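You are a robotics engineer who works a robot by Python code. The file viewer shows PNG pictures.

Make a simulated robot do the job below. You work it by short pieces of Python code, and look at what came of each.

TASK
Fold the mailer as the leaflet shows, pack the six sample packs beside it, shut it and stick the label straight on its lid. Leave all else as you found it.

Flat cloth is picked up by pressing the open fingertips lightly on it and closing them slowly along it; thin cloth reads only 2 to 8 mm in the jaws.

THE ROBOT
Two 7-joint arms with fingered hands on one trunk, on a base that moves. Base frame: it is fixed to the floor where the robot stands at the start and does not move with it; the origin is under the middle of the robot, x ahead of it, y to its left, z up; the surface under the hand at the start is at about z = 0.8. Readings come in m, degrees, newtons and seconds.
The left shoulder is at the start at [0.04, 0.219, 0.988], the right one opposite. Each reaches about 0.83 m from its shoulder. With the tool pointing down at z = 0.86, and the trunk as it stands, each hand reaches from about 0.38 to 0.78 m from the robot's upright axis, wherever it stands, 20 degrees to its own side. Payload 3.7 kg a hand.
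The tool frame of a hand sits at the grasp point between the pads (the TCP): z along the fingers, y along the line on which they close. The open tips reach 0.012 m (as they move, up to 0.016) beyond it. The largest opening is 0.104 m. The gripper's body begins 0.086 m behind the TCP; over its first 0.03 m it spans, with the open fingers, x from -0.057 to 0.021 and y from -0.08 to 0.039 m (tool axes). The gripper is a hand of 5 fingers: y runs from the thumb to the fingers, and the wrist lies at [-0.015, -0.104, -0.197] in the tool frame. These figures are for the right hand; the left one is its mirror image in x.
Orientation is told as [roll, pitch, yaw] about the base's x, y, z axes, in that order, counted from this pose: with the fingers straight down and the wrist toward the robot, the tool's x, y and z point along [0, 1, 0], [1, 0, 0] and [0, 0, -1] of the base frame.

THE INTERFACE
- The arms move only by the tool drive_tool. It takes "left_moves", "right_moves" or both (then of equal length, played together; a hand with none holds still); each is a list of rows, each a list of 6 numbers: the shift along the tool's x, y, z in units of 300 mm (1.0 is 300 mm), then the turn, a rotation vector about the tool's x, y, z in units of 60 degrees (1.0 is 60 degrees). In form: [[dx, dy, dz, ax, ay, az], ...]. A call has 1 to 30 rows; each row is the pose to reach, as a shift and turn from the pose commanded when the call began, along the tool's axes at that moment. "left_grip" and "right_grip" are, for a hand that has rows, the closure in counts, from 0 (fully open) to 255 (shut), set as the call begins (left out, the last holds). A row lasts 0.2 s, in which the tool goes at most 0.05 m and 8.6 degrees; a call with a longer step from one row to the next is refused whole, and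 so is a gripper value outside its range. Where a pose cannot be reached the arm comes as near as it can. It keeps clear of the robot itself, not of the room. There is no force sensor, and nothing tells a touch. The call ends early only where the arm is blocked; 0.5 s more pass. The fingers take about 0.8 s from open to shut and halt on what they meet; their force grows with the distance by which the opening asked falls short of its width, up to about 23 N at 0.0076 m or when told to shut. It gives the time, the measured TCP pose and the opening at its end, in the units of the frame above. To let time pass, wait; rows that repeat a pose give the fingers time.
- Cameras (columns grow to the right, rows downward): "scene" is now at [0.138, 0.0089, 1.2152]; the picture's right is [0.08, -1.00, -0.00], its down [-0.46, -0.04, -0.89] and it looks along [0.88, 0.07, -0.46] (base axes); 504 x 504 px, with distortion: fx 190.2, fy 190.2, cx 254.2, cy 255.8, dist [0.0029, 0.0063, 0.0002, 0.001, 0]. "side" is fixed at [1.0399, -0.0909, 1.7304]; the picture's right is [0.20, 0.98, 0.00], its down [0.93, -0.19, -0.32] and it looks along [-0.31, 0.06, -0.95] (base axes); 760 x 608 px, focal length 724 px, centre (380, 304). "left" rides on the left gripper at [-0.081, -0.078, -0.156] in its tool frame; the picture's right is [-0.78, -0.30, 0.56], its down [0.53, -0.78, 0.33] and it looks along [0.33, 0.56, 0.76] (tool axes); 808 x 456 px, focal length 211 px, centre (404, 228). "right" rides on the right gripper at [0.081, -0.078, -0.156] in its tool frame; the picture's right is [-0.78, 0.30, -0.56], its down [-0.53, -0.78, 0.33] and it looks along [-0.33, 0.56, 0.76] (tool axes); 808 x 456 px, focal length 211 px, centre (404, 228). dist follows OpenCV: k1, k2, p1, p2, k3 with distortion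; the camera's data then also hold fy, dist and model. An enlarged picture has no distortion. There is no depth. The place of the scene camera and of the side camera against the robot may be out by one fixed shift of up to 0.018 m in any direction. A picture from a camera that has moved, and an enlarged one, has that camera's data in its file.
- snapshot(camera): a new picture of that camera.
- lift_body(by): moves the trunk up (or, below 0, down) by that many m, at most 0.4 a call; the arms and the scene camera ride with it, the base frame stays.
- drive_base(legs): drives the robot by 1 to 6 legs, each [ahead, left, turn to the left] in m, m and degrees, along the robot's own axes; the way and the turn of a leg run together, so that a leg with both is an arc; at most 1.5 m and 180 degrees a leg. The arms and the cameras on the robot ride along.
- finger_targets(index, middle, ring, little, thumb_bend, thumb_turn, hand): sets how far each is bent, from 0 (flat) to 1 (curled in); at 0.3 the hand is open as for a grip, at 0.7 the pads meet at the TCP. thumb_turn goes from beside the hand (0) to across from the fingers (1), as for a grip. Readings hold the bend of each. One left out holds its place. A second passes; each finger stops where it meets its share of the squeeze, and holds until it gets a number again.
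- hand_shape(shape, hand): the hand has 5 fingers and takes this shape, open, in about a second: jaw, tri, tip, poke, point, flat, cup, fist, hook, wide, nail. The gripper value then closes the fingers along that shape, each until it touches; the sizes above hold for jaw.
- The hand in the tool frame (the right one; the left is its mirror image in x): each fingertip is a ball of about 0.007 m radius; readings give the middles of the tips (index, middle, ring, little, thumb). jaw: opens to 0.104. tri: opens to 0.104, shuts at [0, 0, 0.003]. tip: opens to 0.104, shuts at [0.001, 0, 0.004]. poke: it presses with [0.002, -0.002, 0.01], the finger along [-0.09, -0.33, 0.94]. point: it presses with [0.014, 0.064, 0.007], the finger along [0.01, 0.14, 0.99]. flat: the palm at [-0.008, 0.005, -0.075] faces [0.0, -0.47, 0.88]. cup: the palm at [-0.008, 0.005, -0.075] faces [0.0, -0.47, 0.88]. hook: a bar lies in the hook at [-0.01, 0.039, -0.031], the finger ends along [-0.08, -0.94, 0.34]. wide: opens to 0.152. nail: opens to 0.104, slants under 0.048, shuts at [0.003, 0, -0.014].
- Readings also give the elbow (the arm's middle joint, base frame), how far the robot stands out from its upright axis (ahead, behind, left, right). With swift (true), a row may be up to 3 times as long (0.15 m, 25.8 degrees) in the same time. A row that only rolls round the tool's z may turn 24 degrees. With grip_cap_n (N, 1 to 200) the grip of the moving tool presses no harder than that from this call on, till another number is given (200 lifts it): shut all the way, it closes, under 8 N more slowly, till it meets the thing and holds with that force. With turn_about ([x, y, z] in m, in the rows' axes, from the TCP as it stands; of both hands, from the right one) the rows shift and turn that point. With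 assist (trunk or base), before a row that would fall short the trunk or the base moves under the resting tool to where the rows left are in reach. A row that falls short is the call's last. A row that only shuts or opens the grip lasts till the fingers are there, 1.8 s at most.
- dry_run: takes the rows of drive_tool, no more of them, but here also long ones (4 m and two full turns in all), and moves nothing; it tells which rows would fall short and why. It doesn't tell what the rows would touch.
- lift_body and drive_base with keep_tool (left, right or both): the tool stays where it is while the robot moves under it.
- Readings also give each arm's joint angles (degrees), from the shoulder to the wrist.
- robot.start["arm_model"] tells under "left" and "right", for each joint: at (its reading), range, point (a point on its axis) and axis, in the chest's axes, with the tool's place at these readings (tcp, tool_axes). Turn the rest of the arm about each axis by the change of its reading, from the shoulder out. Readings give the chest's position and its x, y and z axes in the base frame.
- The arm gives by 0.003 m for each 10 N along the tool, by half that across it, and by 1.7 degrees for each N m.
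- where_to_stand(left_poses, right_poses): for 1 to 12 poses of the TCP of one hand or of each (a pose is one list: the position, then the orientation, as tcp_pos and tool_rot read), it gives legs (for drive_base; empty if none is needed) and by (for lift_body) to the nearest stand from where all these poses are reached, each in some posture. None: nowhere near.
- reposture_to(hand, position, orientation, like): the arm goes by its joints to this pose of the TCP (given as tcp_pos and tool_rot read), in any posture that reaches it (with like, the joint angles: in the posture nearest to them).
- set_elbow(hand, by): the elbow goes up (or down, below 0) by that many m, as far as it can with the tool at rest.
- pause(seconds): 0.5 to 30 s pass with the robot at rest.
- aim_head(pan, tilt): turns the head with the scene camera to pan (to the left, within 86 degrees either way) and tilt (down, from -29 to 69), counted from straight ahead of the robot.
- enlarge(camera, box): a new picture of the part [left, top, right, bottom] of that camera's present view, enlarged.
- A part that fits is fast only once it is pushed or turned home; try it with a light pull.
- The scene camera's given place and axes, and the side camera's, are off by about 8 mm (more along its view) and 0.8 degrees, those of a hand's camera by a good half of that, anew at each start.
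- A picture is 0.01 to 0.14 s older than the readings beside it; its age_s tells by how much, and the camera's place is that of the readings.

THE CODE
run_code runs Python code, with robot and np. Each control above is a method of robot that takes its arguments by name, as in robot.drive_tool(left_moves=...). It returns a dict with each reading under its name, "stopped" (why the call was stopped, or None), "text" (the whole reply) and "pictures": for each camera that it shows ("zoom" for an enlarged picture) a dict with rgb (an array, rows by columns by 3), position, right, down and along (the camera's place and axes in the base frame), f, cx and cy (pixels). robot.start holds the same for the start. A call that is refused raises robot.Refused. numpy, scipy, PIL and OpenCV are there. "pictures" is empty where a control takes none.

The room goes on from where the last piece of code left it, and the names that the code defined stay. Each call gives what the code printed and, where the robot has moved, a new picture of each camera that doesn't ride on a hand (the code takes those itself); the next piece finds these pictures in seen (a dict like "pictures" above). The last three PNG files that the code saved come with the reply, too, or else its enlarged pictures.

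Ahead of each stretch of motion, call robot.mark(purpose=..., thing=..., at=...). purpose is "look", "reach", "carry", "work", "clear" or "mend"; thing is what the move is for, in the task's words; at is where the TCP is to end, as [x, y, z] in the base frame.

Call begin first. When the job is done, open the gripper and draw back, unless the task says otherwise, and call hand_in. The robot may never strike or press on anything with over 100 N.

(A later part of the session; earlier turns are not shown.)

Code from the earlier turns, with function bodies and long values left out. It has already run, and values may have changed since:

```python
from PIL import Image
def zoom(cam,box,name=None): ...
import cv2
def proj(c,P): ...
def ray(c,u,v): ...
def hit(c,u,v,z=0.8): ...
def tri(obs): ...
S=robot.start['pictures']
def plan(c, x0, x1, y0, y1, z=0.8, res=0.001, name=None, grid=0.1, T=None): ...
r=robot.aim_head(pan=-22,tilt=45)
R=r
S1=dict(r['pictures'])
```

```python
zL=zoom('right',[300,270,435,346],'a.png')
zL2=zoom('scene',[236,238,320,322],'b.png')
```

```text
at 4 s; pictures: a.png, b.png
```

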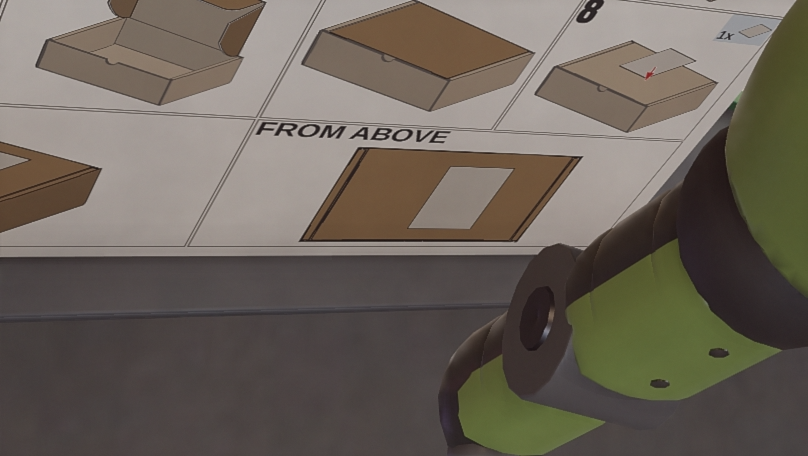

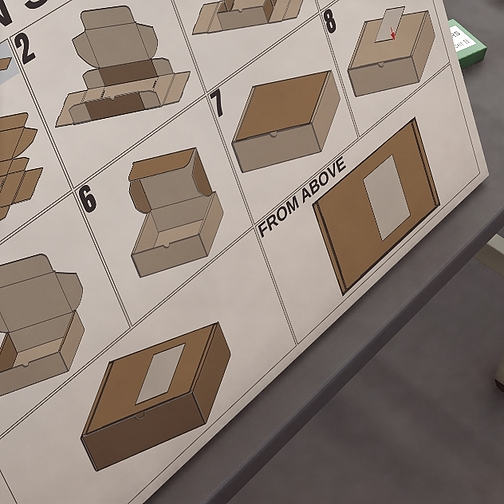

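```python
H=cv2.getPerspectiveTransform(np.float32([[360,148],[582,156],[516,242],[300,241]]),np.float32([[-.128,.084],[.128,.084],[.128,-.084],[-.128,-.084]]))
q=cv2.perspectiveTransform(np.float32([[[451,166],[514,169],[470,229],[408,228]]]),H)[0];print(q,q.mean(0))
H=cv2.getPerspectiveTransform(np.float32([[313,203],[414,117],[440,205],[344,296]]),np.float32([[-.128,.084],[.128,.084],[.128,-.084],[-.128,-.084]]))
q=cv2.perspectiveTransform(np.float32([[[363,177],[392,153],[410,215],[382,241]]]),H)[0];print(q,q.mean(0))

lib='''
import numpy as np
from scipy.spatial.transform import Rotation as Rot, Slerp
from scipy.optimize import least_squares
R0=np.array([[0,1,0],[1,0,0],[0,0,-1.]]).T
def rpy2R(rpy): return Rot.from_euler('xyz',rpy,degrees=True).as_matrix()@R0
def R2rpy(R): return Rot.from_matrix(R@R0.T).as_euler('xyz',degrees=True)
def Rz(d): return Rot.from_euler('z',d,degrees=True).as_matrix()
def Rx(d): return Rot.from_euler('x',d,degrees=True).as_matrix()
def Ry(d): return Rot.from_euler('y',d,degrees=True).as_matrix()
def rodr(a,t):
    K=np.array([[0,-a[2],a[1]],[a[2],0,-a[0]],[-a[1],a[0],0]])
    return np.eye(3)+np.sin(t)*K+(1-np.cos(t))*K@K
class Arm:
    def __init__(s,m):
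        s.q0=np.array(m['at']);s.rng=np.array(m['range']);s.p=np.array(m['point']);s.a=np.array(m['axis']);s.a/=np.linalg.norm(s.a,axis=1)[:,None]
        s.tcp=np.array(m['tcp']);s.R=Rot.from_matrix(np.array(m['tool_axes']).T).as_matrix()
    def fk(s,q,full=False):
        R=np.eye(3);t=np.zeros(3);P=[];A=[]
        for i in range(7):
            P.append(R@s.p[i]+t);A.append(R@s.a[i])
            Ri=rodr(s.a[i],np.radians(q[i]-s.q0[i]))
            t=t+R@(s.p[i]-Ri@s.p[i]);R=R@Ri
        if full: return R@s.tcp+t,R@s.R,np.array(P),np.array(A)
        return R@s.tcp+t,R@s.R
    def ik(s,p,R,q,w=0.0,it=60,margin=2):
        q=np.array(q,float);lo=s.rng[:,0]+margin;hi=s.rng[:,1]-margin;q=np.clip(q,lo,hi)
        mid=(lo+hi)/2;half=(hi-lo)/2
        for k in range(it):
            pp,RR,P,A=s.fk(q,True)
            e=np.r_[p-pp,0.3*Rot.from_matrix(R@RR.T).as_rotvec()]
            if np.linalg.norm(e)<2e-4 and (w==0 or k>5): break
            J=np.r_[np.cross(A,pp-P).T,0.3*A.T]
            act=np.ones(7,bool)
            for _ in range(3):
                Ja=J*act
                Ji=Ja.T@np.linalg.inv(Ja@Ja.T+1e-4*np.eye(6))
                dq=Ji@e
                if w and k<it-10: dq+=(np.eye(7)-Ji@Ja)@(-w*((q-mid)/half)**5)*act
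                dq=np.degrees(dq);m=np.abs(dq).max()
                if m>15: dq*=15/m
                bad=((q>=hi-1e-6)&(dq>0))|((q<=lo+1e-6)&(dq<0))
                if not bad.any(): break
                act&=~bad
            q=np.clip(q+dq,lo,hi)
        pp,RR=s.fk(q)
        return q,np.linalg.norm(p-pp),np.degrees(Rot.from_matrix(R@RR.T).magnitude())
'''
open('lib.py','w').write(lib);exec(lib)
ARM={h:Arm(robot.start['arm_model'][h]) for h in ['left','right']}
for h in ARM:
    p,Rm=ARM[h].fk(R[h+'_joint angles']);C=np.array(R['chest axes']).T
    print(C@p+R['chest position'],R[h+'_tcp_pos'],R2rpy(C@Rm))
# reach survey: right hand, chest z 1.186, tcp z .84
import itertools
for pitch in [-60,-30,0,30]:
  for pos in [(0.45,-0.1),(0.6,-0.1),(0.45,0.05)]:
    out=[]
    for yaw in [-90,-60,-30,0,30,60,90,120,150,180]:
        Rm=Rz(yaw)@Ry(pitch)@R0
        q=np.array(R['right_joint angles']);p0,R00=ARM['right'].fk(q)
        pt=np.array([pos[0],pos[1],0.84-1.186])
        for s_ in np.linspace(0,1,8)[1:]:
            q,ep,er=ARM['right'].ik(p0+(pt-p0)*s_,Rz(yaw*s_)@Ry(pitch*s_)@R0,q,w=0.05,it=25)
        out.append('%d:%s'%(yaw,'ok' if ep<0.002 and er<1 else '--'))
    print(pitch,pos,' '.join(out))
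```

```text
[[-0.0164  0.0582]
 [ 0.0585  0.0563]
 [ 0.0587 -0.0586]
 [-0.0159 -0.0577]] [ 0.0212 -0.0004]
[[-0.017   0.0604]
 [ 0.0575  0.0588]
 [ 0.0555 -0.0565]
 [-0.0194 -0.0564]] [0.0192 0.0016]
[0.4567 0.2146 1.1789] [0.4572, 0.2136, 1.1774] [0.0187 0.0754 0.0026]
[ 0.4331 -0.2305  1.2229] [0.4349, -0.2321, 1.2209] [-0.0095  0.0352 -0.0145]
-60 (0.45, -0.1) -90:-- -60:-- -30:-- 0:-- 30:-- 60:ok 90:ok 120:-- 150:-- 180:--
-60 (0.6, -0.1) -90:-- -60:-- -30:ok 0:-- 30:ok 60:ok 90:-- 120:-- 150:-- 180:--
-60 (0.45, 0.05) -90:-- -60:-- -30:-- 0:-- 30:-- 60:ok 90:ok 120:-- 150:-- 180:--
-30 (0.45, -0.1) -90:ok -60:ok -30:ok 0:-- 30:ok 60:ok 90:ok 120:-- 150:-- 180:--
-30 (0.6, -0.1) -90:-- -60:ok -30:ok 0:-- 30:ok 60:ok 90:-- 120:-- 150:-- 180:--
-30 (0.45, 0.05) -90:-- -60:-- -30:ok 0:ok 30:-- 60:ok 90:ok 120:ok 150:-- 180:--
0 (0.45, -0.1) -90:ok -60:ok -30:ok 0:ok 30:ok 60:ok 90:-- 120:-- 150:-- 180:--
0 (0.6, -0.1) -90:ok -60:ok -30:ok 0:ok 30:ok 60:-- 90:-- 120:-- 150:-- 180:--
0 (0.45, 0.05) -90:ok -60:ok -30:ok 0:ok 30:ok 60:ok 90:-- 120:-- 150:-- 180:--
30 (0.45, -0.1) -90:ok -60:ok -30:ok 0:ok 30:ok 60:-- 90:-- 120:-- 150:-- 180:--
30 (0.6, -0.1) -90:ok -60:ok -30:ok 0:ok 30:-- 60:-- 90:-- 120:-- 150:-- 180:--
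30 (0.45, 0.05) -90:ok -60:ok -30:ok 0:ok 30:ok 60:ok 90:-- 120:-- 150:-- 180:--
at 4 s; pictures: none, as the robot has not moved
```

```python
def track(h,q,poses,w=0.05):
    out=[]
    for p,Rm in poses:
        q,ep,er=ARM[h].ik(p,Rm,q,w=w,it=25)
        out.append((q,ep,er))
    return out
qL=np.array(R['left_joint angles']);qR=np.array(R['right_joint angles']);qR2=qR+np.array([0,0,0,0,180,-2*qR[5],180])
print(ARM['right'].fk(qR2)[0],ARM['right'].fk(qR)[0])
for zc in [1.05,1.19]:
  for nm,h,q0,sg in [('L','left',qL,-1),('R','right',qR,1),('R2','right',qR2,1)]:
    for pitch in [-60,-30,0,30]:
        out=[]
        for yaw in [-60,0,45,90,135]:
            pos=(0.5,-0.1*sg)
            q=q0.copy();p0,R00=ARM[h].fk(q)
            pt=np.array([pos[0],pos[1],0.84-zc])
            o=track(h,q,[(p0+(pt-p0)*s_,Rz(sg*yaw*s_)@Ry(pitch*s_)@R0) for s_ in np.linspace(0,1,10)[1:]])
            q,ep,er=o[-1]
            out.append('%d:%s[%d %d %d]'%(yaw,'ok' if ep<0.002 and er<1 else '--',*q[4:]))
        print(zc,nm,pitch,' '.join(out))
```

```text
[ 0.4302 -0.2308  0.038 ] [ 0.4303 -0.2309  0.0381]
1.05 L -60 -60:--[77 -113 154] 0:ok[-49 -81 91] 45:ok[-4 5 53] 90:ok[132 -79 -85] 135:--[162 -113 -102]
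1.05 L -30 -60:ok[71 -112 148] 0:ok[1 -88 82] 45:ok[51 -31 18] 90:ok[114 -73 -65] 135:--[162 -113 -115]
1.05 L 0 -60:ok[67 -110 133] 0:ok[47 -87 73] 45:ok[68 -68 14] 90:ok[95 -80 -45] 135:ok[105 -105 -91]
1.05 L 30 -60:ok[83 -96 119] 0:ok[79 -92 55] 45:ok[81 -91 10] 90:ok[86 -92 -33] 135:ok[90 -96 -75]
1.05 R -60 -60:--[-102 113 -25] 0:--[-162 113 -27] 45:ok[-157 -6 -151] 90:ok[-145 -74 -131] 135:--[-162 -113 -117]
1.05 R -30 -60:ok[-107 111 -31] 0:ok[-162 78 -46] 45:ok[-133 25 -150] 90:ok[-160 -52 -116] 135:--[-162 -113 -124]
1.05 R 0 -60:ok[-106 103 -44] 0:ok[-128 81 -101] 45:ok[-107 60 -162] 90:--[-102 5 -170] 135:--[-162 -113 -119]
1.05 R 30 -60:ok[-91 91 -60] 0:ok[-95 87 -123] 45:ok[-92 86 -169] 90:--[-88 46 -170] 135:--[-92 109 -170]
1.05 R2 -60 -60:--[77 -113 154] 0:ok[-47 -85 94] 45:ok[-19 6 66] 90:ok[135 -78 -86] 135:--[162 -113 -102]
1.05 R2 -30 -60:ok[71 -112 148] 0:ok[3 -88 87] 45:ok[49 -28 23] 90:ok[118 -70 -66] 135:--[162 -113 -116]
1.05 R2 0 -60:ok[70 -106 134] 0:ok[49 -84 75] 45:ok[70 -65 15] 90:ok[98 -78 -45] 135:ok[107 -104 -91]
1.05 R2 30 -60:ok[86 -93 119] 0:ok[82 -90 56] 45:ok[84 -89 10] 90:ok[88 -90 -33] 135:ok[91 -95 -75]
1.19 L -60 -60:--[40 -113 137] 0:ok[-68 -73 109] 45:ok[-25 27 54] 90:ok[131 -92 -111] 135:--[162 -113 -121]
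1.19 L -30 -60:ok[51 -112 148] 0:ok[-20 -74 88] 45:ok[33 -12 23] 90:ok[115 -70 -86] 135:--[120 -109 -122]
1.19 L 0 -60:ok[44 -106 130] 0:ok[27 -76 73] 45:ok[56 -53 10] 90:ok[90 -69 -57] 135:ok[96 -96 -104]
1.19 L 30 -60:ok[66 -88 116] 0:ok[65 -82 52] 45:ok[69 -80 6] 90:ok[74 -81 -37] 135:ok[77 -85 -79]
1.19 R -60 -60:--[-139 113 -42] 0:--[-162 113 -29] 45:ok[-158 -27 -160] 90:ok[-142 -90 -135] 135:--[-159 -107 -130]
1.19 R -30 -60:ok[-125 111 -30] 0:--[-162 82 -36] 45:ok[-155 11 -145] 90:ok[-159 -54 -128] 135:--[-162 -113 -131]
1.19 R 0 -60:ok[-123 98 -42] 0:ok[-147 71 -98] 45:ok[-120 44 -162] 90:--[-113 0 -170] 135:--[-162 -100 -134]
1.19 R 30 -60:ok[-107 82 -61] 0:ok[-108 76 -124] 45:ok[-90 63 -170] 90:--[-99 28 -170] 135:--[-135 30 -170]
1.19 R2 -60 -60:--[40 -113 137] 0:ok[-65 -78 111] 45:ok[-39 31 64] 90:ok[133 -92 -111] 135:--[162 -113 -121]
1.19 R2 -30 -60:ok[51 -112 148] 0:ok[-18 -75 92] 45:ok[26 -11 32] 90:ok[119 -68 -87] 135:--[121 -113 -128]
1.19 R2 0 -60:ok[49 -103 133] 0:ok[29 -74 77] 45:ok[57 -50 12] 90:ok[93 -67 -57] 135:ok[99 -95 -104]
1.19 R2 30 -60:ok[70 -85 117] 0:ok[68 -79 54] 45:ok[72 -77 7] 90:ok[76 -79 -37] 135:ok[79 -83 -79]
at 4 s; pictures: none, as the robot has not moved
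```

```python
robot.mark(purpose='look',thing='floor at the left end of the table',at=R['left_tcp_pos'])
r=robot.aim_head(pan=65,tilt=45); R=r
S2=dict(r['pictures'])
plan(S2['scene'],-1.2,2.0,-0.6,2.6,z=0.0,res=0.004,name='a.png',grid=0.25);
```

```text
Traceback (most recent call last):
  File "code14", line 5, in <module>
    plan(S2['scene'],-1.2,2.0,-0.6,2.6,z=0.0,res=0.004,name='a.png',grid=0.25);
         ~~^^^^^^^^^
KeyError: 'scene'
at 6 s; pictures: scene, side
```

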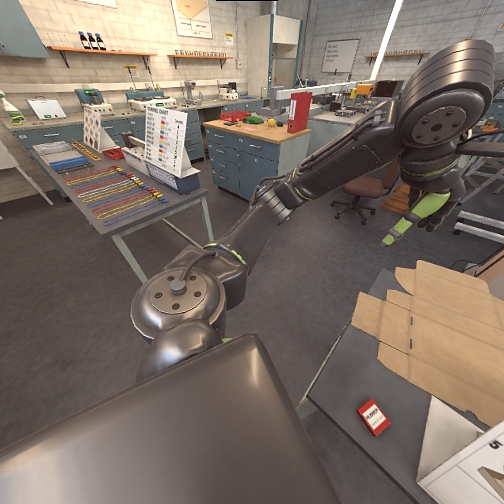

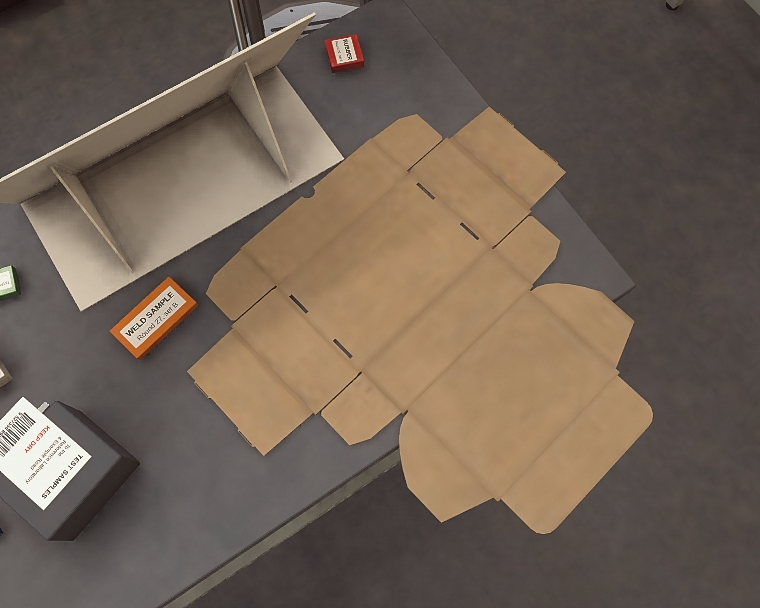

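```python
S2=dict(seen)
print(S2['scene']['position'])
print(hit(S2['scene'],217,240,0),hit(S['left'],366,424,0),hit(S1['left'],389,411,0))
for z in [0.7,0.8,0.9]:
    print(z,[hit(S2['scene'],*p,z=z) for p in [(208,191),(108,236),(28,150)]])
plan(S2['scene'],-1.2,2.0,-0.6,2.6,z=0.0,res=0.004,name='a.png',grid=0.25);
z=zoom('scene',[80,160,240,320],'b.png')
```

```text
[0.0661 0.0918 1.3793]
[0.3789 1.7473 0.    ] [0.248  1.2705 0.    ] [0.2506 1.2632 0.    ]
0.7 [array([0.3313, 1.4964, 0.7   ]), array([-0.3258,  1.203 ,  0.7   ]), array([-1.2014,  3.2627,  0.7   ])]
0.8 [array([0.2922, 1.2896, 0.8   ]), array([-0.2681,  1.0394,  0.8   ]), array([-1.0148,  2.7959,  0.8   ])]
0.9 [array([0.2532, 1.0829, 0.9   ]), array([-0.2104,  0.8758,  0.9   ]), array([-0.8282,  2.3291,  0.9   ])]
at 6 s; pictures: a.png, b.png
```

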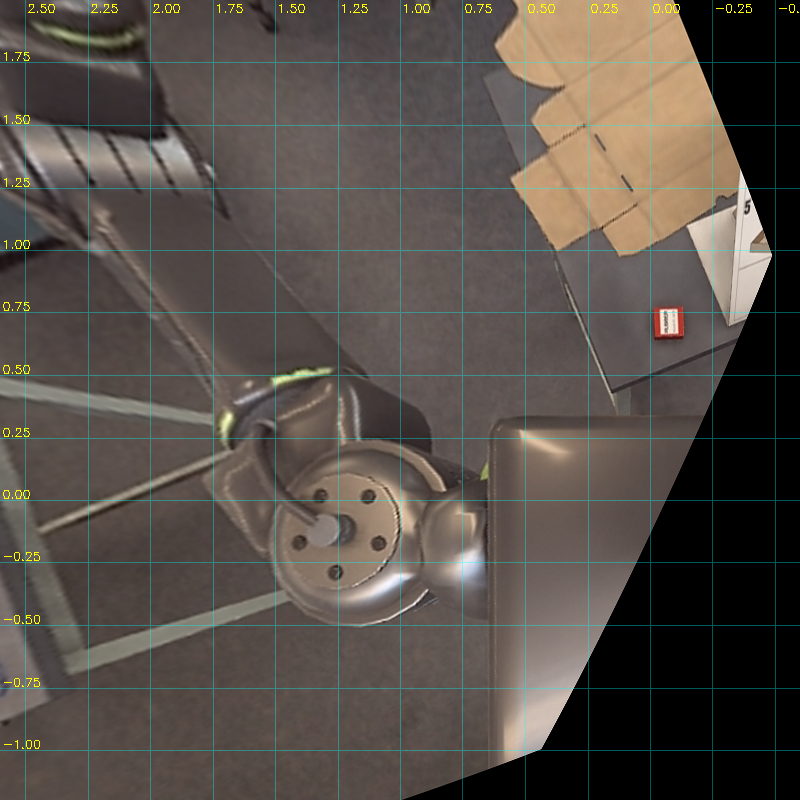

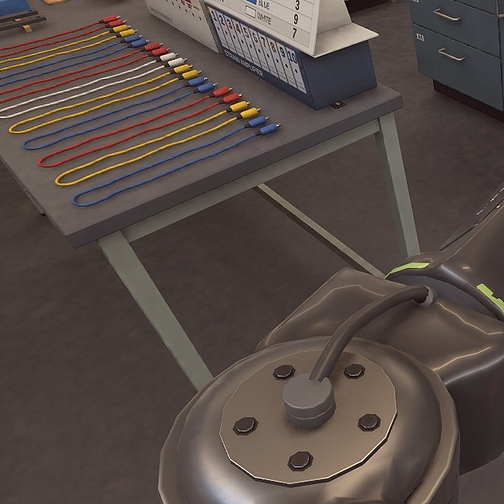

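```python
st=robot.start
def toolframe(r,h): return np.array(r[h+'_tcp_pos']),rpy2R(r[h+'_tool_rot'])
p0,Rm=toolframe(st,'left')
sc=lambda u,v:(S['scene'],120+u/6,230+v/6)
k=5.7
lf=lambda u,v:(S['left'],400+(u-404)/k,210+(v-228)/k)
for nm,a,b in [('PIP',(385,200),(324,173)),('DIP',(398,241),(392,205)),('tip',(392,266),(408,245)),('knuckle top',(355,119),(133,73))]:
    P,e=tri([sc(*a),lf(*b)]);print(nm,Rm.T@(P-p0),e)
# rectify blank in its own frame from side cam zooms
Z=[zoom('side',b) for b in [[380,60,680,300],[160,230,460,470],[380,260,700,560],[180,90,480,330]]]
c=np.array([0.684,-0.009]);th=-57.4
T=np.eye(4);T[:3,:3]=Rz(th);T[:2,3]=c
im=plan(S['side'],-0.32,0.32,-0.2,0.42,z=0.803,res=0.0006,name='a.png',grid=0.05,T=T)
```

```text
PIP [-0.0063  0.0691 -0.0086] [0.0029, 0.0029]
DIP [-0.0074  0.0717  0.0123] [0.0032, 0.0032]
tip [-0.0019  0.0728  0.0259] [0.0029, 0.0029]
knuckle top [ 0.0136  0.0973 -0.0311] [0.0037, 0.0037]
at 6 s; pictures: a.png
```

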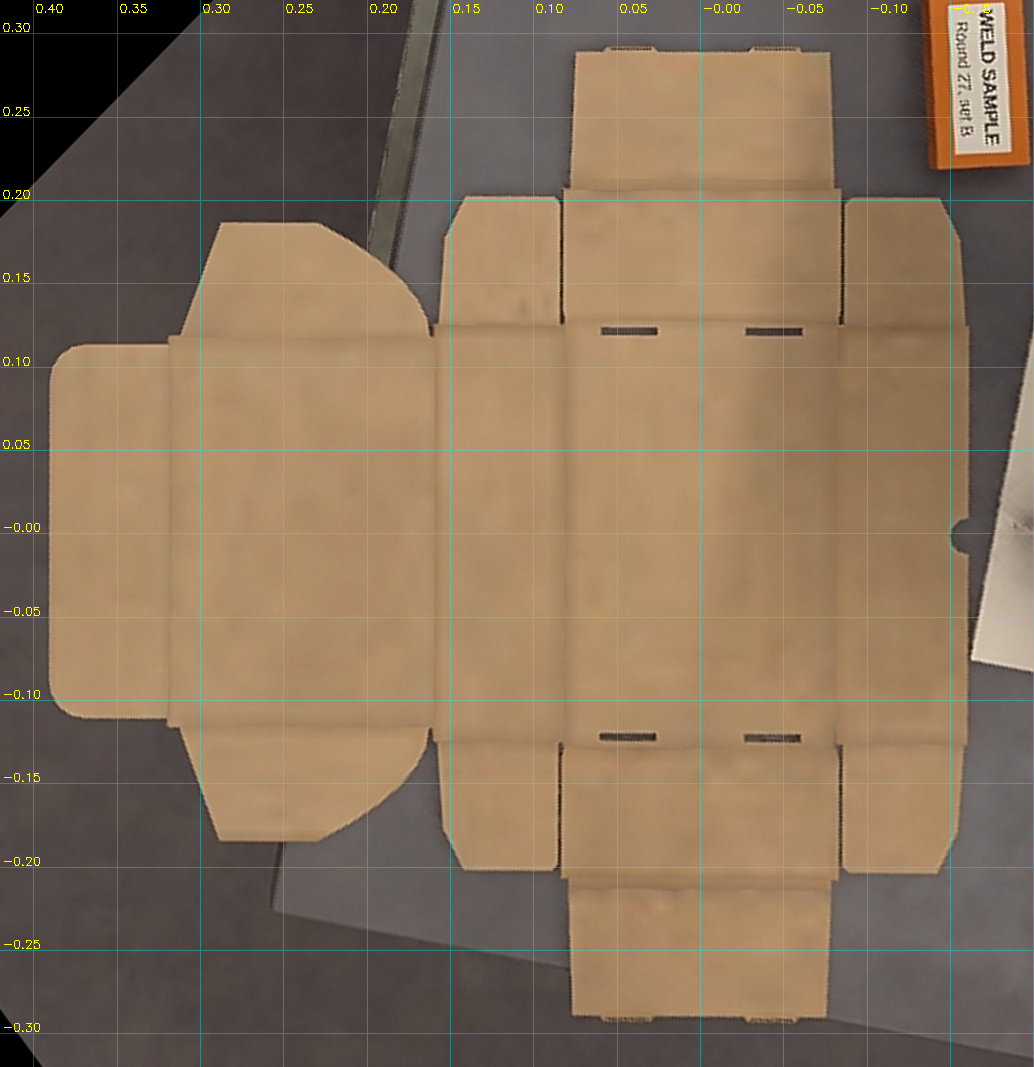

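```python
TA=np.array([0.245,0.108,0.0]);TH=-68.2;RT=Rz(TH)
def W(p): return TA+RT@np.array(p,float)          # table -> world
def Tb(p): return RT.T@(np.array(p,float)-TA)     # world -> table
def arc_leg(p0,h0,p1,h1):
    d=Rz(-h0)[:2,:2]@(np.array(p1[:2])-np.array(p0[:2]));t=np.radians(h1-h0)
    if abs(t)<1e-4: return [float(d[0]),float(d[1]),0.0]
    V=np.array([[np.sin(t),-(1-np.cos(t))],[1-np.cos(t),np.sin(t)]])/t
    v=np.linalg.solve(V,d);return [float(v[0]),float(v[1]),float(h1-h0)]
x,y,h=R['robot x, y, heading']
p1=W([-0.44,-0.08,0]);p2=W([-0.49,0.41,0])
legs=[arc_leg([x,y],h,p1,TH),arc_leg(p1,TH,p2,TH)]
print(legs,p2)
robot.mark(purpose='reach',thing='mailer',at=list(W([-0.03,0.62,1.177])))
r=robot.drive_base(legs=legs);print(r['stopped'],r['robot x, y, heading'],Tb(list(r['robot x, y, heading'][:2])+[0]))
r=robot.aim_head(pan=0,tilt=52);R=r;print(r['text'])
def snap(*cams):
    return {k:robot.snapshot(camera=k)['pictures'][k] for k in cams}
def save(c,n): Image.fromarray(c['rgb'] if isinstance(c,dict) else c).save(n)
S3=snap('left','right','scene','side');save(S3['left'],'l.png');save(S3['right'],'r.png')
```

```text
[[-0.28183230373999674, 0.433392642422973, -68.3], [-0.05000000000000001, 0.49, 0.0]] [0.4437 0.7152 0.    ]
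None [0.4422, 0.7183, -68.1] [-0.4934  0.4097  0.    ]
time_s: 14.4
left_tcp_pos: [0.8129, 0.3699, 1.1771]
left_tool_rot: [0.0, 0.1, -68.1]
left_width: 0.1035
left_shape: jaw
left_bend: [0.3, 0.3, 0.3, 0.3, 0.3, 0.97]
left_fingertips: [[-0.0067, 0.0585, 0.0027], [0.0106, 0.0582, 0.0041], [0.0288, 0.0601, 0.0], [0.0428, 0.0571, -0.0192], [0.0002, -0.0587, 0.0023]]
left_joint angles: [83.1, 43.4, -39.9, 114.4, 66.7, -115.7, 51.8]
left_elbow: [0.9463, 0.6147, 1.1715]
right_tcp_pos: [0.3915, 0.2275, 1.2224]
right_tool_rot: [0.1, 0.1, -68.1]
right_width: 0.1034
right_shape: jaw
right_bend: [0.3, 0.3, 0.3, 0.3, 0.3, 0.97]
right_fingertips: [[0.006, 0.058, 0.0028], [-0.0104, 0.0581, 0.0044], [-0.0278, 0.0585, -0.0002], [-0.0434, 0.0572, -0.0188], [0.0002, -0.0584, 0.0014]]
right_joint angles: [94.3, 48.3, -44.6, 112.8, -103.3, 115.5, -127.1]
right_elbow: [0.1268, 0.3082, 1.2166]
trunk travel left (down, up): [-0.423, 0.049]
robot x, y, heading: [0.4423, 0.7184, -68.1]
stands out: [0.534, 0.327, 0.506, 0.525]
chest position: [0.4458, 0.7139, 1.185]
chest axes: [[0.3708, -0.9287, -0.0022], [0.9287, 0.3708, 0.0001], [0.0007, -0.0021, 1.0]]
head pan, tilt: [-0.1, 52.1]
at 14 s; pictures: scene, side, l.png, r.png
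```

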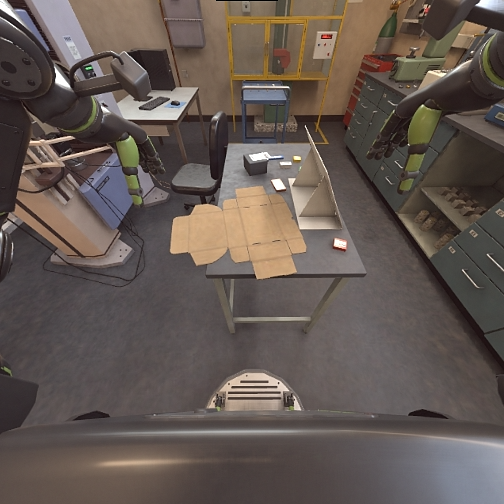

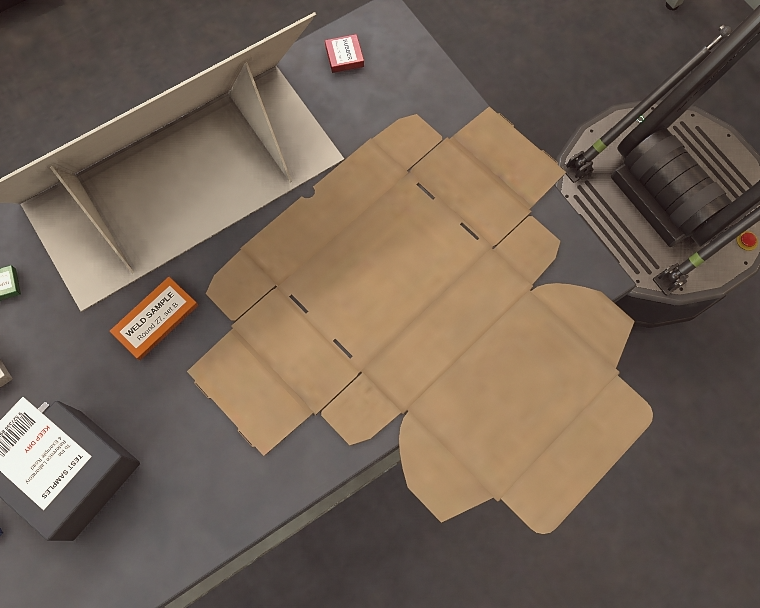

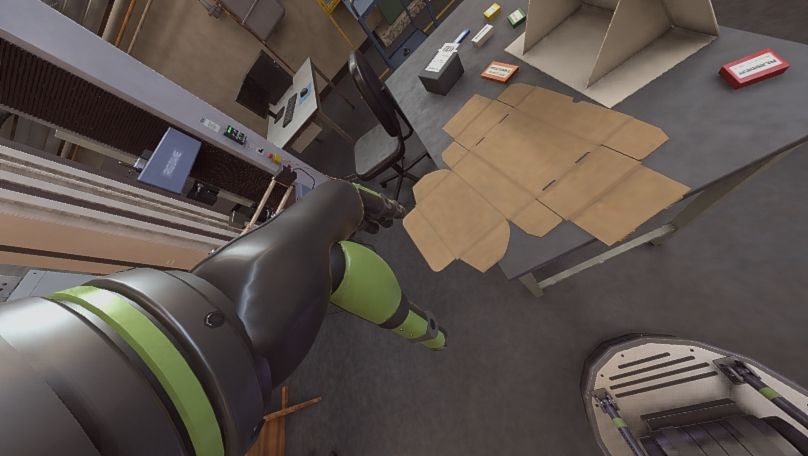

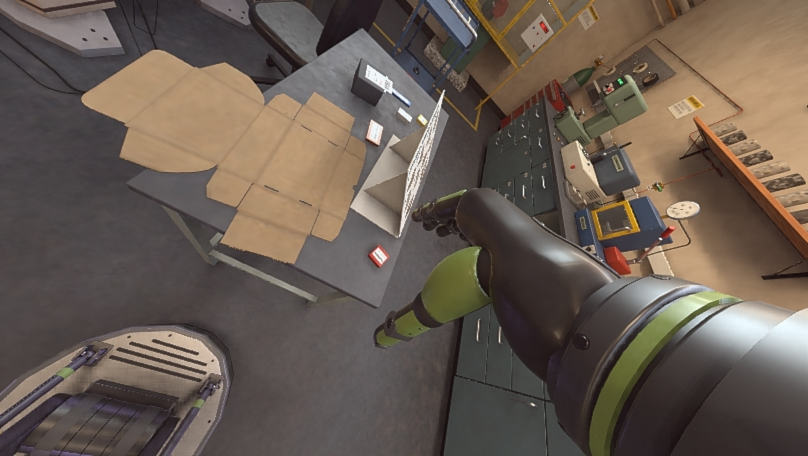

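```python
Tbl=np.eye(4);Tbl[:3,:3]=Rz(-57.4);Tbl[:2,3]=[0.684,-0.009]
feat=[(.289,.074),(.289,-.078),(-.290,.078),(-.290,-.076),(.202,.141),(.202,-.143),(-.202,.141),(-.203,-.143),(.186,.288),(-.184,.289),(.118,.315),(-.114,.315),(.122,.043),(.122,-.044),(-.122,.043),(-.122,-.043),(.205,.083),(.205,-.085),(-.205,.083),(-.205,-.084),(.105,.383),(-.103,.383),(0,-.155),(-.12,.161),(.12,.161)]
FW=np.array([(Tbl@np.array([u,v,0.803,1]))[:3] for u,v in feat])
def patch(c,P,half,res=0.0005):
    g=np.arange(-half,half+1e-9,res);X,Y=np.meshgrid(g,g,indexing='ij')
    Q=np.c_[X.ravel()+P[0],Y.ravel()+P[1],np.full(X.size,P[2])]
    uv=proj(c,Q).reshape(*X.shape,2).astype(np.float32)
    h,w=c['rgb'].shape[:2]
    if uv.min()<0 or uv[...,0].max()>w or uv[...,1].max()>h: return None
    im=c['rgb'].astype(np.float32);ch=im[...,0]*1.0-im[...,2]*0.6
    return cv2.remap(ch,uv[...,0]-0.5,uv[...,1]-0.5,cv2.INTER_CUBIC)
views=[('scene',S['scene']),('left',S['left']),('right',S['right']),('left',S1['left']),('right',S1['right']),('scene',S2['scene']),('scene',S3['scene']),('left',S3['left']),('right',S3['right'])]
OBS=[]
for j,P in enumerate(FW):
    OBS.append(('side',S['side'],j,*proj(S['side'],P)[0]))
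    t=cv2.GaussianBlur(patch(S['side'],P,0.022),(0,0),1.5)
    for nm,c in views:
        s=patch(c,P,0.052)
        if s is None: continue
        m=cv2.matchTemplate(s,t,cv2.TM_CCOEFF_NORMED);_,mx,_,(cx,cy)=cv2.minMaxLoc(m)
        if mx<0.9 or min(cx,cy)==0 or max(cx,cy)==m.shape[0]-1: continue
        Q=P+np.array([(cy-60)*0.0005,(cx-60)*0.0005,0])
        OBS.append((nm,c,j,*proj(c,Q)[0]))
print(len(OBS))
names=['side','scene','left','right']
CAL={n:np.zeros(6) for n in names}
def cal(c,nm,x=None):
    x=CAL[nm] if x is None else x
    B=np.array([c['right'],c['down'],c['along']]).T
    U,_,Vt=np.linalg.svd(B);B=U@Vt
    B2=B@Rot.from_rotvec(x[3:]).as_matrix();d=dict(c)
    d['position']=c['position']+B@x[:3];d['right'],d['down'],d['along']=B2.T
    return d
def resid(x):
    cs={n:x[6*i:6*i+6] for i,n in enumerate(names)};z=x[24];P=np.c_[x[25:].reshape(-1,2),np.full(len(FW),z)]
    out=[];cache={}
    for nm,c,j,u,v in OBS:
        if id(c) not in cache: cache[id(c)]=cal(c,nm,cs[nm])
        out+=list((proj(cache[id(c)],P[j])[0]-[u,v])/0.4)
    for n in names:
        sp,sr=(0.012,0.012) if n in('side','scene') else (0.004,0.007)
        out+=list(cs[n][:3]/sp)+list(cs[n][3:]/sr)
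    return np.array(out)
x0=np.r_[np.zeros(24),0.803,FW[:,:2].ravel()]
sol=least_squares(resid,x0,loss='soft_l1',x_scale=0.01)
rr=resid(sol.x)[:2*len(OBS)].reshape(-1,2)*0.4
print('z',sol.x[24],'med px',np.median(np.linalg.norm(rr,axis=1)))
for i,n in enumerate(names): CAL[n]=sol.x[6*i:6*i+6];print(n,CAL[n][:3],np.degrees(CAL[n][3:]))
for nm,c in views: 
    k=[i for i,o in enumerate(OBS) if o[1] is c];print(nm,len(k),np.median(np.linalg.norm(rr[k],axis=1)))
cov=np.linalg.inv(sol.jac.T@sol.jac);print('sd z',np.sqrt(cov[24,24]),np.sqrt(np.diag(cov)[:24]).reshape(4,6))
```

```text
180
z 0.7826191333530542 med px 0.21048618685482157
side [0.0064 0.012  0.0067] [-0.4441  0.3548 -0.8829]
scene [ 0.0042  0.0046 -0.0185] [ 0.1505 -0.1033 -0.3797]
left [0.0075 0.0102 0.0142] [-0.5523 -0.3348 -0.6088]
right [-0.0052  0.0095  0.0108] [ 0.0367 -0.6954 -0.5143]
scene 13 0.3402906030805535
left 20 0.19342281934757777
right 8 0.3999686187342231
left 24 0.16047841614087155
right 23 0.3324512269825629
scene 10 0.11199523424413098
scene 11 0.5633668615057676
left 23 0.16833182425918275
right 23 0.29434770659363296
sd z 0.002316594471035067 [[0.0033 0.0026 0.0024 0.0025 0.0032 0.0019]
 [0.0022 0.0032 0.0015 0.0031 0.0026 0.0012]
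 [0.0015 0.0011 0.0018 0.0014 0.001  0.0016]
 [0.0016 0.0014 0.0019 0.0015 0.0015 0.0018]]
at 14 s; pictures: none, as the robot has not moved
```

```python
S3ids={id(S3[k]) for k in ['scene','left','right']}
vid={id(c):i for i,(n,c) in enumerate(views)}
def moved(c,dx,dy,dh,piv):
    d=dict(c);Rm=Rot.from_rotvec([0,0,dh]).as_matrix()
    d['position']=Rm@(c['position']-piv)+piv+[dx,dy,0]
    for k in ['right','down','along']: d[k]=Rm@c[k]
    return d
piv=np.array([0.4423,0.7184,0])
nv=len(views)
def resid(x):
    cs={n:x[6*i:6*i+6] for i,n in enumerate(names)};z=x[24];b=x[25:28];vn=x[28:28+6*nv].reshape(-1,6)
    P=np.c_[x[28+6*nv:].reshape(-1,2),np.full(len(FW),z)]
    out=[]
    for nm,c in [('side',S['side'])]+views:
        xx=cs[nm]+(vn[vid[id(c)]] if id(c) in vid else 0)
        cc=cal(c,nm,xx)
        if id(c) in S3ids: cc=moved(cc,*b,piv)
        js,uv=OB[id(c)]
        out+=list(((proj(cc,P[js])-uv)/0.25).ravel())
    for n in names:
        sp,sr=(0.010,0.010) if n in('side','scene') else (0.003,0.006)
        out+=list(cs[n][:3]/sp)+list(cs[n][3:]/sr)
    out+=list((vn/[0.0006,0.0006,0.0006,0.001,0.001,0.001]).ravel())
    out+=list(b/[0.03,0.03,0.03])
    return np.array(out)
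OB={}
for nm,c in [('side',S['side'])]+views:
    o=[q for q in OBS if q[1] is c];OB[id(c)]=(np.array([q[2] for q in o]),np.array([q[3:] for q in o]))
x0=np.r_[np.zeros(24),0.803,np.zeros(3+6*nv),FW[:,:2].ravel()]
sol=least_squares(resid,x0,loss='soft_l1',x_scale=0.01)
rr=resid(sol.x)[:2*len(OBS)].reshape(-1,2)*0.25
print('z',sol.x[24],'med px',np.median(np.linalg.norm(rr,axis=1)),'base',sol.x[25:27],np.degrees(sol.x[27]))
for i,n in enumerate(names): CAL[n]=sol.x[6*i:6*i+6];print(n,CAL[n][:3],np.degrees(CAL[n][3:]))
print(sol.x[28:28+6*nv].reshape(-1,6))
cov=np.linalg.inv(sol.jac.T@sol.jac);print('sd z',np.sqrt(cov[24,24]),np.sqrt(np.diag(cov)[25:28]))
```

```text
z 0.795293306552961 med px 0.10338974380569142 base [ 0.0015 -0.0031] -0.025232760032029282
side [0.0003 0.0063 0.0006] [-0.3938  0.5001 -0.4791]
scene [ 0.0034 -0.0037 -0.0236] [ 0.1244  0.2297 -0.088 ]
left [0.0023 0.0059 0.0057] [-0.3218 -0.1771 -0.2845]
right [-0.0026  0.0061 -0.0009] [-0.2772 -0.2119 -0.2832]
[[ 0.0004 -0.0005  0.0004  0.0012  0.0008 -0.0001]
 [ 0.0001  0.0002 -0.0001 -0.0001 -0.     -0.    ]
 [-0.      0.0001  0.0003  0.0001  0.0005 -0.0002]
 [-0.0001  0.0002 -0.     -0.0003  0.0001  0.0001]
 [-0.0008  0.0001 -0.0002 -0.0005 -0.0023 -0.0001]
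 [ 0.0001  0.0001 -0.0001 -0.0002  0.0004  0.0001]
 [-0.0007  0.0003 -0.0002 -0.0008 -0.0033  0.0001]
 [ 0.0001 -0.0003  0.0002  0.0002 -0.0001 -0.0002]
 [ 0.0006 -0.     -0.0001  0.0003  0.0004  0.0003]]
sd z 0.0030713876305601072 [0.0034 0.0031 0.001 ]
at 14 s; pictures: none, as the robot has not moved
```

```python
ZB=0.796
cs=cal(S['side'],'side')
cA=hit(cal(S3['right'],'right'),376,307,ZB-.002);cB=hit(cs,635,287,ZB-.002);print(cA,hit(cal(S1['left'],'left'),647,405,ZB-.002),cB)
pf=hit(cs,160,607,ZB-.002);pe=hit(cs,403,0,ZB-.002);print(np.degrees(np.arctan2(*(pf-cB)[1::-1])),np.degrees(np.arctan2(*(cB-pe)[1::-1])))
Tt=np.eye(4);Tt[:3,:3]=RT;Tt[:3,3]=TA
plan(cs,-0.1,0.9,-0.1,0.85,z=ZB,res=0.001,name='a.png',T=Tt);
plan(cal(S3['scene'],'scene'),-0.2,1.4,-0.3,1.2,z=ZB,res=0.0016,name='b.png',T=Tt);
plan(cal(S3['scene'],'scene'),-0.6,2.0,-0.6,2.2,z=0,res=0.003,name='c.png',T=Tt,grid=0.2);
```

```text
[0.2419 0.1148 0.794 ] [0.2383 0.1011 0.794 ] [0.7911 0.3276 0.794 ]
-67.87847295201198 21.830964055823124
at 14 s; pictures: a.png, b.png, c.png
```

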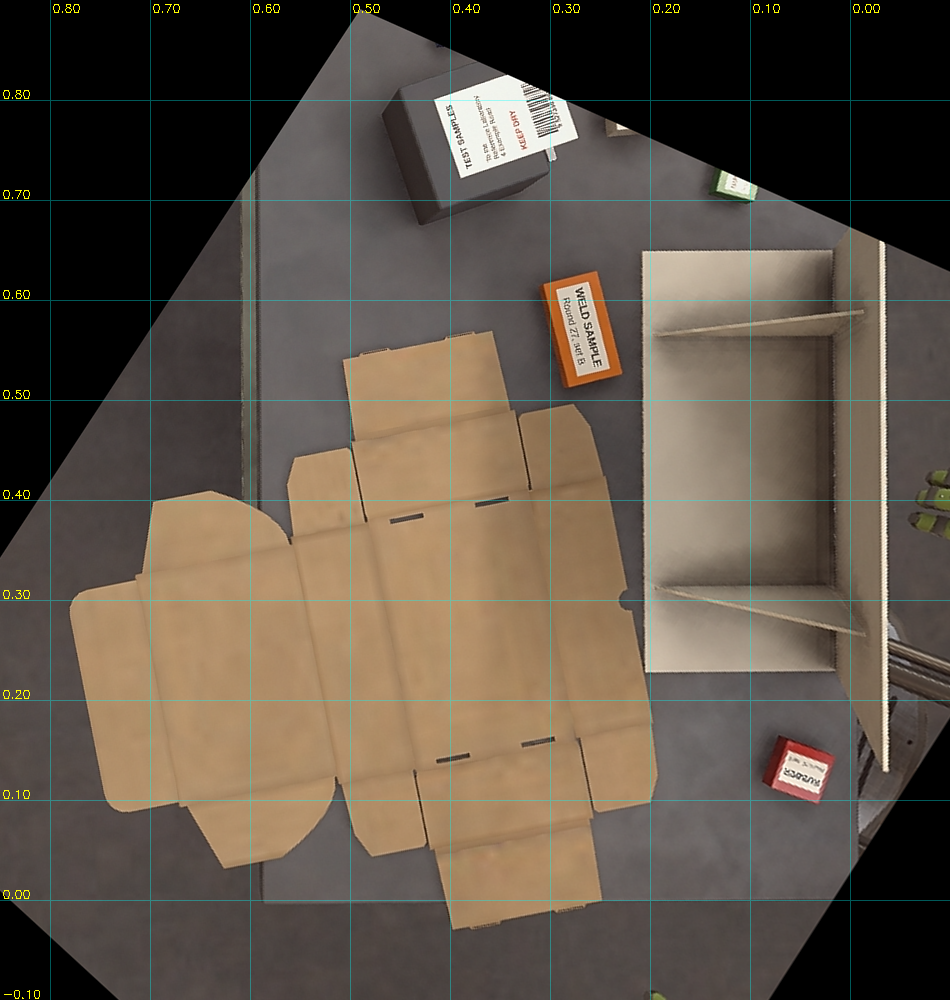

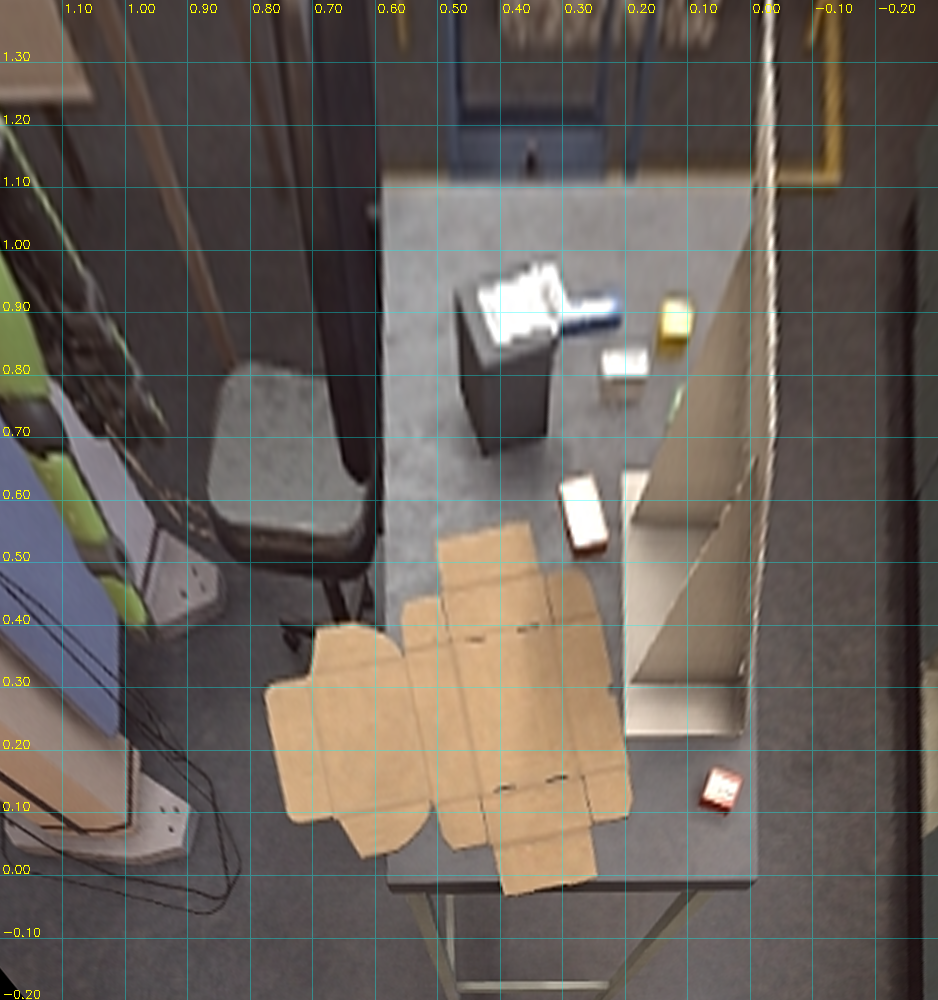

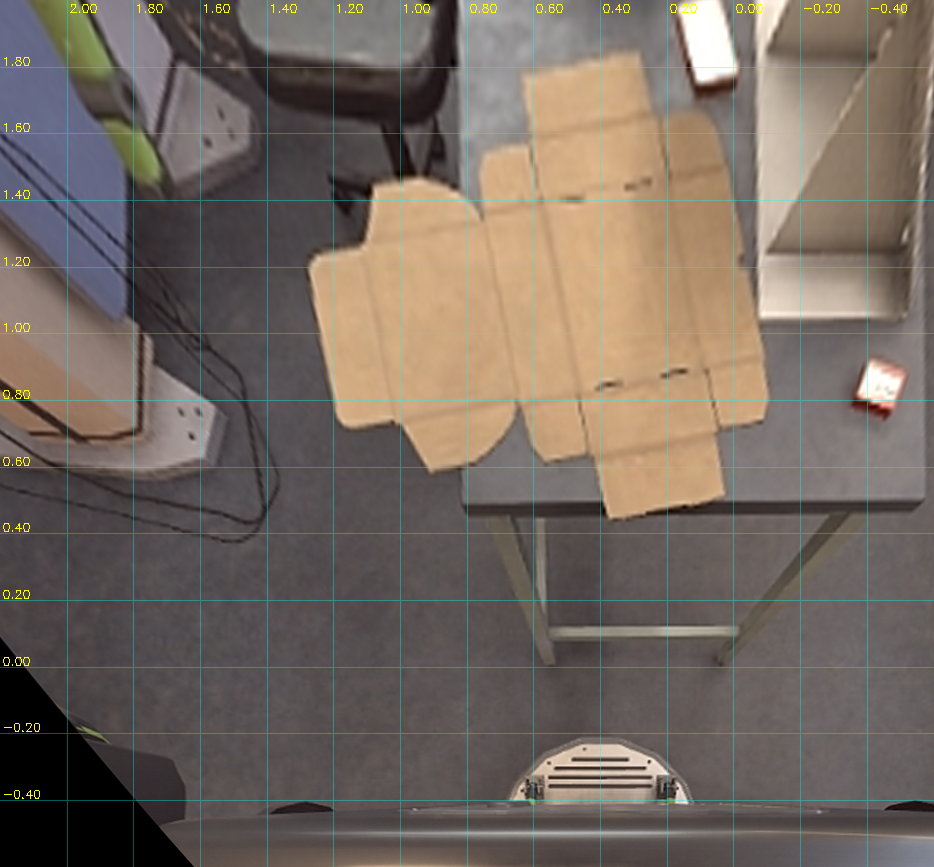

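```python
lib2='''
import numpy as np
SG={'left':-1,'right':1}
CMD={}
LOG=[]
def upd(r):
    global R
    R=r;return r
def meas(h,r=None):
    r=r or R
    return np.array(r[h+'_tcp_pos']),rpy2R(r[h+'_tool_rot'])
def sync(*hs):
    for h in hs or ('left','right'): CMD[h]=meas(h)
def ori(yaw,pitch=0,roll=0): return RT@Rz(yaw)@Ry(pitch)@Rx(roll)@R0
def pose(pt,Rm,ref=(0,0,0)): return W(pt)-Rm@np.array(ref,float),Rm
def angle(Ra,Rb): return np.degrees(Rot.from_matrix(Ra.T@Rb).magnitude())
def interp(A,B,s,ref):
    ref=np.array(ref,float)
    Rm=A[1]@Rot.from_rotvec(s*Rot.from_matrix(A[1].T@B[1]).as_rotvec()).as_matrix()
    return (1-s)*(A[0]+A[1]@ref)+s*(B[0]+B[1]@ref)-Rm@ref,Rm
def nsteps(A,B,ref,v=0.045,w=8.0):
    n=max(1,int(np.ceil(max(np.linalg.norm(A[0]+A[1]@ref-B[0]-B[1]@ref)/v,angle(A[1],B[1])/w)-1e-6)))
    while True:
        P=[interp(A,B,i/n,ref)[0] for i in range(n+1)]
        if np.linalg.norm(np.diff(P,axis=0),axis=1).max()<0.0485: return n
        n+=1
def path(start,wps,ref=(0,0,0),v=0.045,w=8.0):
    ref=np.array(ref,float);out=[];A=start
    for wp in wps:
        vv=wp[2] if len(wp)>2 else v
        n=nsteps(A,wp,ref,vv,w)
        out+=[interp(A,wp,(i+1)/n,ref) for i in range(n)];A=wp[:2]
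    return out
def path2(wl,wr,refl=(0,0,0),refr=(0,0,0),v=0.045,w=8.0,start=None):
    A,B=start or (CMD['left'],CMD['right']);L=[];Q=[];refl=np.array(refl,float);refr=np.array(refr,float)
    for a,b in zip(wl,wr):
        a=a or A;b=b or B
        vv=min(a[2] if len(a)>2 else v,b[2] if len(b)>2 else v)
        n=max(nsteps(A,a,refl,vv,w),nsteps(B,b,refr,vv,w))
        L+=[interp(A,a,(i+1)/n,refl) for i in range(n)];Q+=[interp(B,b,(i+1)/n,refr) for i in range(n)];A,B=a[:2],b[:2]
    return L,Q
def rows(base,ps):
    return [[float(x) for x in np.r_[base[1].T@(p-base[0])/0.3,np.degrees(Rot.from_matrix(base[1].T@Rm).as_rotvec())/60]] for p,Rm in ps]
def dry(left=None,right=None):
    kw={}
    for h,ps in (('left',left),('right',right)):
        if ps:
            k=int(np.ceil(len(ps)/30));pp=ps[::-1][::k][::-1]
            kw[h+'_moves']=rows(CMD[h],pp)
    t=robot.dry_run(**kw)['text'];print('DRY:',t[:900]);return t
def report(hs=('left','right')):
    for h in hs:
        p,Rm=meas(h);e=Rot.from_matrix(RT.T@Rm@R0.T).as_euler('ZYX',degrees=True)
        s='%s tcp(tab) %s ypr %s w %.4f'%(h,Tb(p),e.round(1),R[h+'_width'])
        if h in CMD: s+=' err(mm) %s rot %s'%((1000*RT.T@(p-CMD[h][0])).round(1),np.degrees(RT.T@Rot.from_matrix(Rm@CMD[h][1].T).as_rotvec()).round(1))
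        print(s);print('   q',R[h+'_joint angles'],'bend',R[h+'_bend'])
def tips(h,r=None):
    r=r or R;p,Rm=meas(h,r)
    return np.array([Tb(p+Rm@np.array(t)) for t in r[h+'_fingertips']])
def go(left=None,right=None,lg=None,rg=None,quiet=False,**kw):
    n=max(len(left or []),len(right or []))
    D={}
    for h,ps,g in (('left',left,lg),('right',right,rg)):
        if ps is None and g is not None: ps=[CMD[h]]
        if ps: D[h]=list(ps)
    n=max(n,1)
    for h in D: D[h]=D[h]+[D[h][-1]]*(n-len(D[h]))
    k=int(np.ceil(n/30));m=int(np.ceil(n/k))
    for i in range(0,n,m):
        a=dict(kw)
        for h in D: a[h+'_moves']=rows(CMD[h],[q[:2] for q in D[h][i:i+m]])
        if i==0:
            if lg is not None: a['left_grip']=lg
            if rg is not None: a['right_grip']=rg
        r=upd(robot.drive_tool(**a))
        for h in D: CMD[h]=D[h][i:i+m][-1][:2]
        if r['stopped']:
            print('STOPPED',r['stopped']);print(r['text'][:600]);report(tuple(D));sync(*D);raise RuntimeError('stopped')
    if not quiet: report(tuple(D))
    return r
def mark(purpose,thing,P): robot.mark(purpose=purpose,thing=thing,at=[float(x) for x in (P[0] if isinstance(P,tuple) else P)])
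def tochest(P):
    C=Rot.from_matrix(np.array(R['chest axes']).T).as_matrix();return C.T@(P[0]-np.array(R['chest position'])),C.T@P[1]
def fromchest(p): return np.array(R['chest axes']).T@p+np.array(R['chest position'])
def sim(h,ps,q=None,every=3,w=0.05):
    q=np.array(R[h+'_joint angles']) if q is None else q
    for i,P in enumerate(ps):
        q,ep,er=ARM[h].ik(*tochest(P),q,w=w,it=25)
        if i%every==0 or i==len(ps)-1 or ep>0.002 or er>1:
            PP=ARM[h].fk(q,True)[2]
            print(i,q.round(0),'elbow',Tb(fromchest(PP[3])).round(2),'wrist',Tb(fromchest(PP[5])).round(2),'' if ep<0.002 and er<1 else 'FAIL %.3f %.1f'%(ep,er))
    return q
'''
open('lib2.py','w').write(lib2);exec(lib2)
mark('reach','mailer',W([0.12,0.45,0.9]))
upd(robot.hand_shape(shape='flat',hand='left'));upd(robot.hand_shape(shape='flat',hand='right'))
sync();report();print(R['left_fingertips'],R['right_fingertips'])
FT={h:np.array(R[h+'_fingertips']) for h in SG};F={h:FT[h][1] for h in SG}
def BP(u,v,w=0,bp=None):
    bp=BOX if bp is None else bp
    return np.r_[np.array(bp[:2])+Rz(bp[2])[:2,:2]@[u,v],ZB+w]
BOX=[0.270,0.375,11.0]
Pr=pose(BP(-0.13,-0.125,0.16),ori(31),F['right'])
q0=np.array(R['right_joint angles'])
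q1,ep,er=ARM['right'].ik(*tochest(Pr),q0+[0,0,0,0,180,-2*q0[5],180],w=0.05,it=100);print(q1,ep,er)
for s in np.linspace(0,1,9):
    p,Rm=ARM['right'].fk(q0+(q1-q0)*s);print(Tb(fromchest(p)).round(2),Tb(fromchest(p+Rm@F['right'])).round(2))
S4=snap('left','right','scene');save(S4['left'],'l.png');save(S4['right'],'r.png')
zoom('scene',[350,60,504,214],'c.png');
```

```text
left tcp(tab) [-0.0323  0.6245  1.1771] ypr [ 0.1  0.1 -0. ] w 0.0000 err(mm) [0. 0. 0.] rot [0. 0. 0.]
   q [83.1, 43.4, -39.9, 114.4, 66.7, -115.7, 51.8] bend [0.02, 0.0, 0.0, 0.03, 0.7, 0.0]
right tcp(tab) [-0.0565  0.1805  1.2225] ypr [0.1 0.1 0.1] w 0.0001 err(mm) [0. 0. 0.] rot [0. 0. 0.]
   q [94.3, 48.3, -44.6, 112.8, -103.3, 115.5, -127.1] bend [0.02, 0.02, 0.03, 0.05, 0.32, 0.13]
[[-0.0102, 0.093, -0.0197], [0.0104, 0.1062, -0.0203], [0.0328, 0.0976, -0.0232], [0.0541, 0.0725, -0.0335], [-0.0414, 0.0558, -0.0466]] [[0.0111, 0.0926, -0.0196], [-0.01, 0.1037, -0.0163], [-0.0321, 0.0936, -0.0214], [-0.053, 0.0714, -0.031], [0.0491, 0.0513, -0.0454]]
[ 59.6395  49.2142 -54.7767  93.0328  67.7349 -64.7606   5.1594] 7.292646401006697e-07 0.000261848516171227
[-0.06  0.18  1.22] [0.05 0.17 1.24]
[-0.08  0.29  1.22] [0.03 0.29 1.21]
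[-0.11  0.36  1.28] [-0.02  0.38  1.23]
[-0.09  0.37  1.37] [-0.03  0.42  1.29]
[0.   0.33 1.41] [0.01 0.41 1.35]
[0.12 0.26 1.37] [0.1  0.36 1.35]
[0.19 0.2  1.24] [0.19 0.3  1.28]
[0.17 0.18 1.07] [0.22 0.25 1.12]
[0.07 0.18 0.94] [0.17 0.23 0.96]
at 16 s; pictures: scene, side, l.png, r.png, c.png
```

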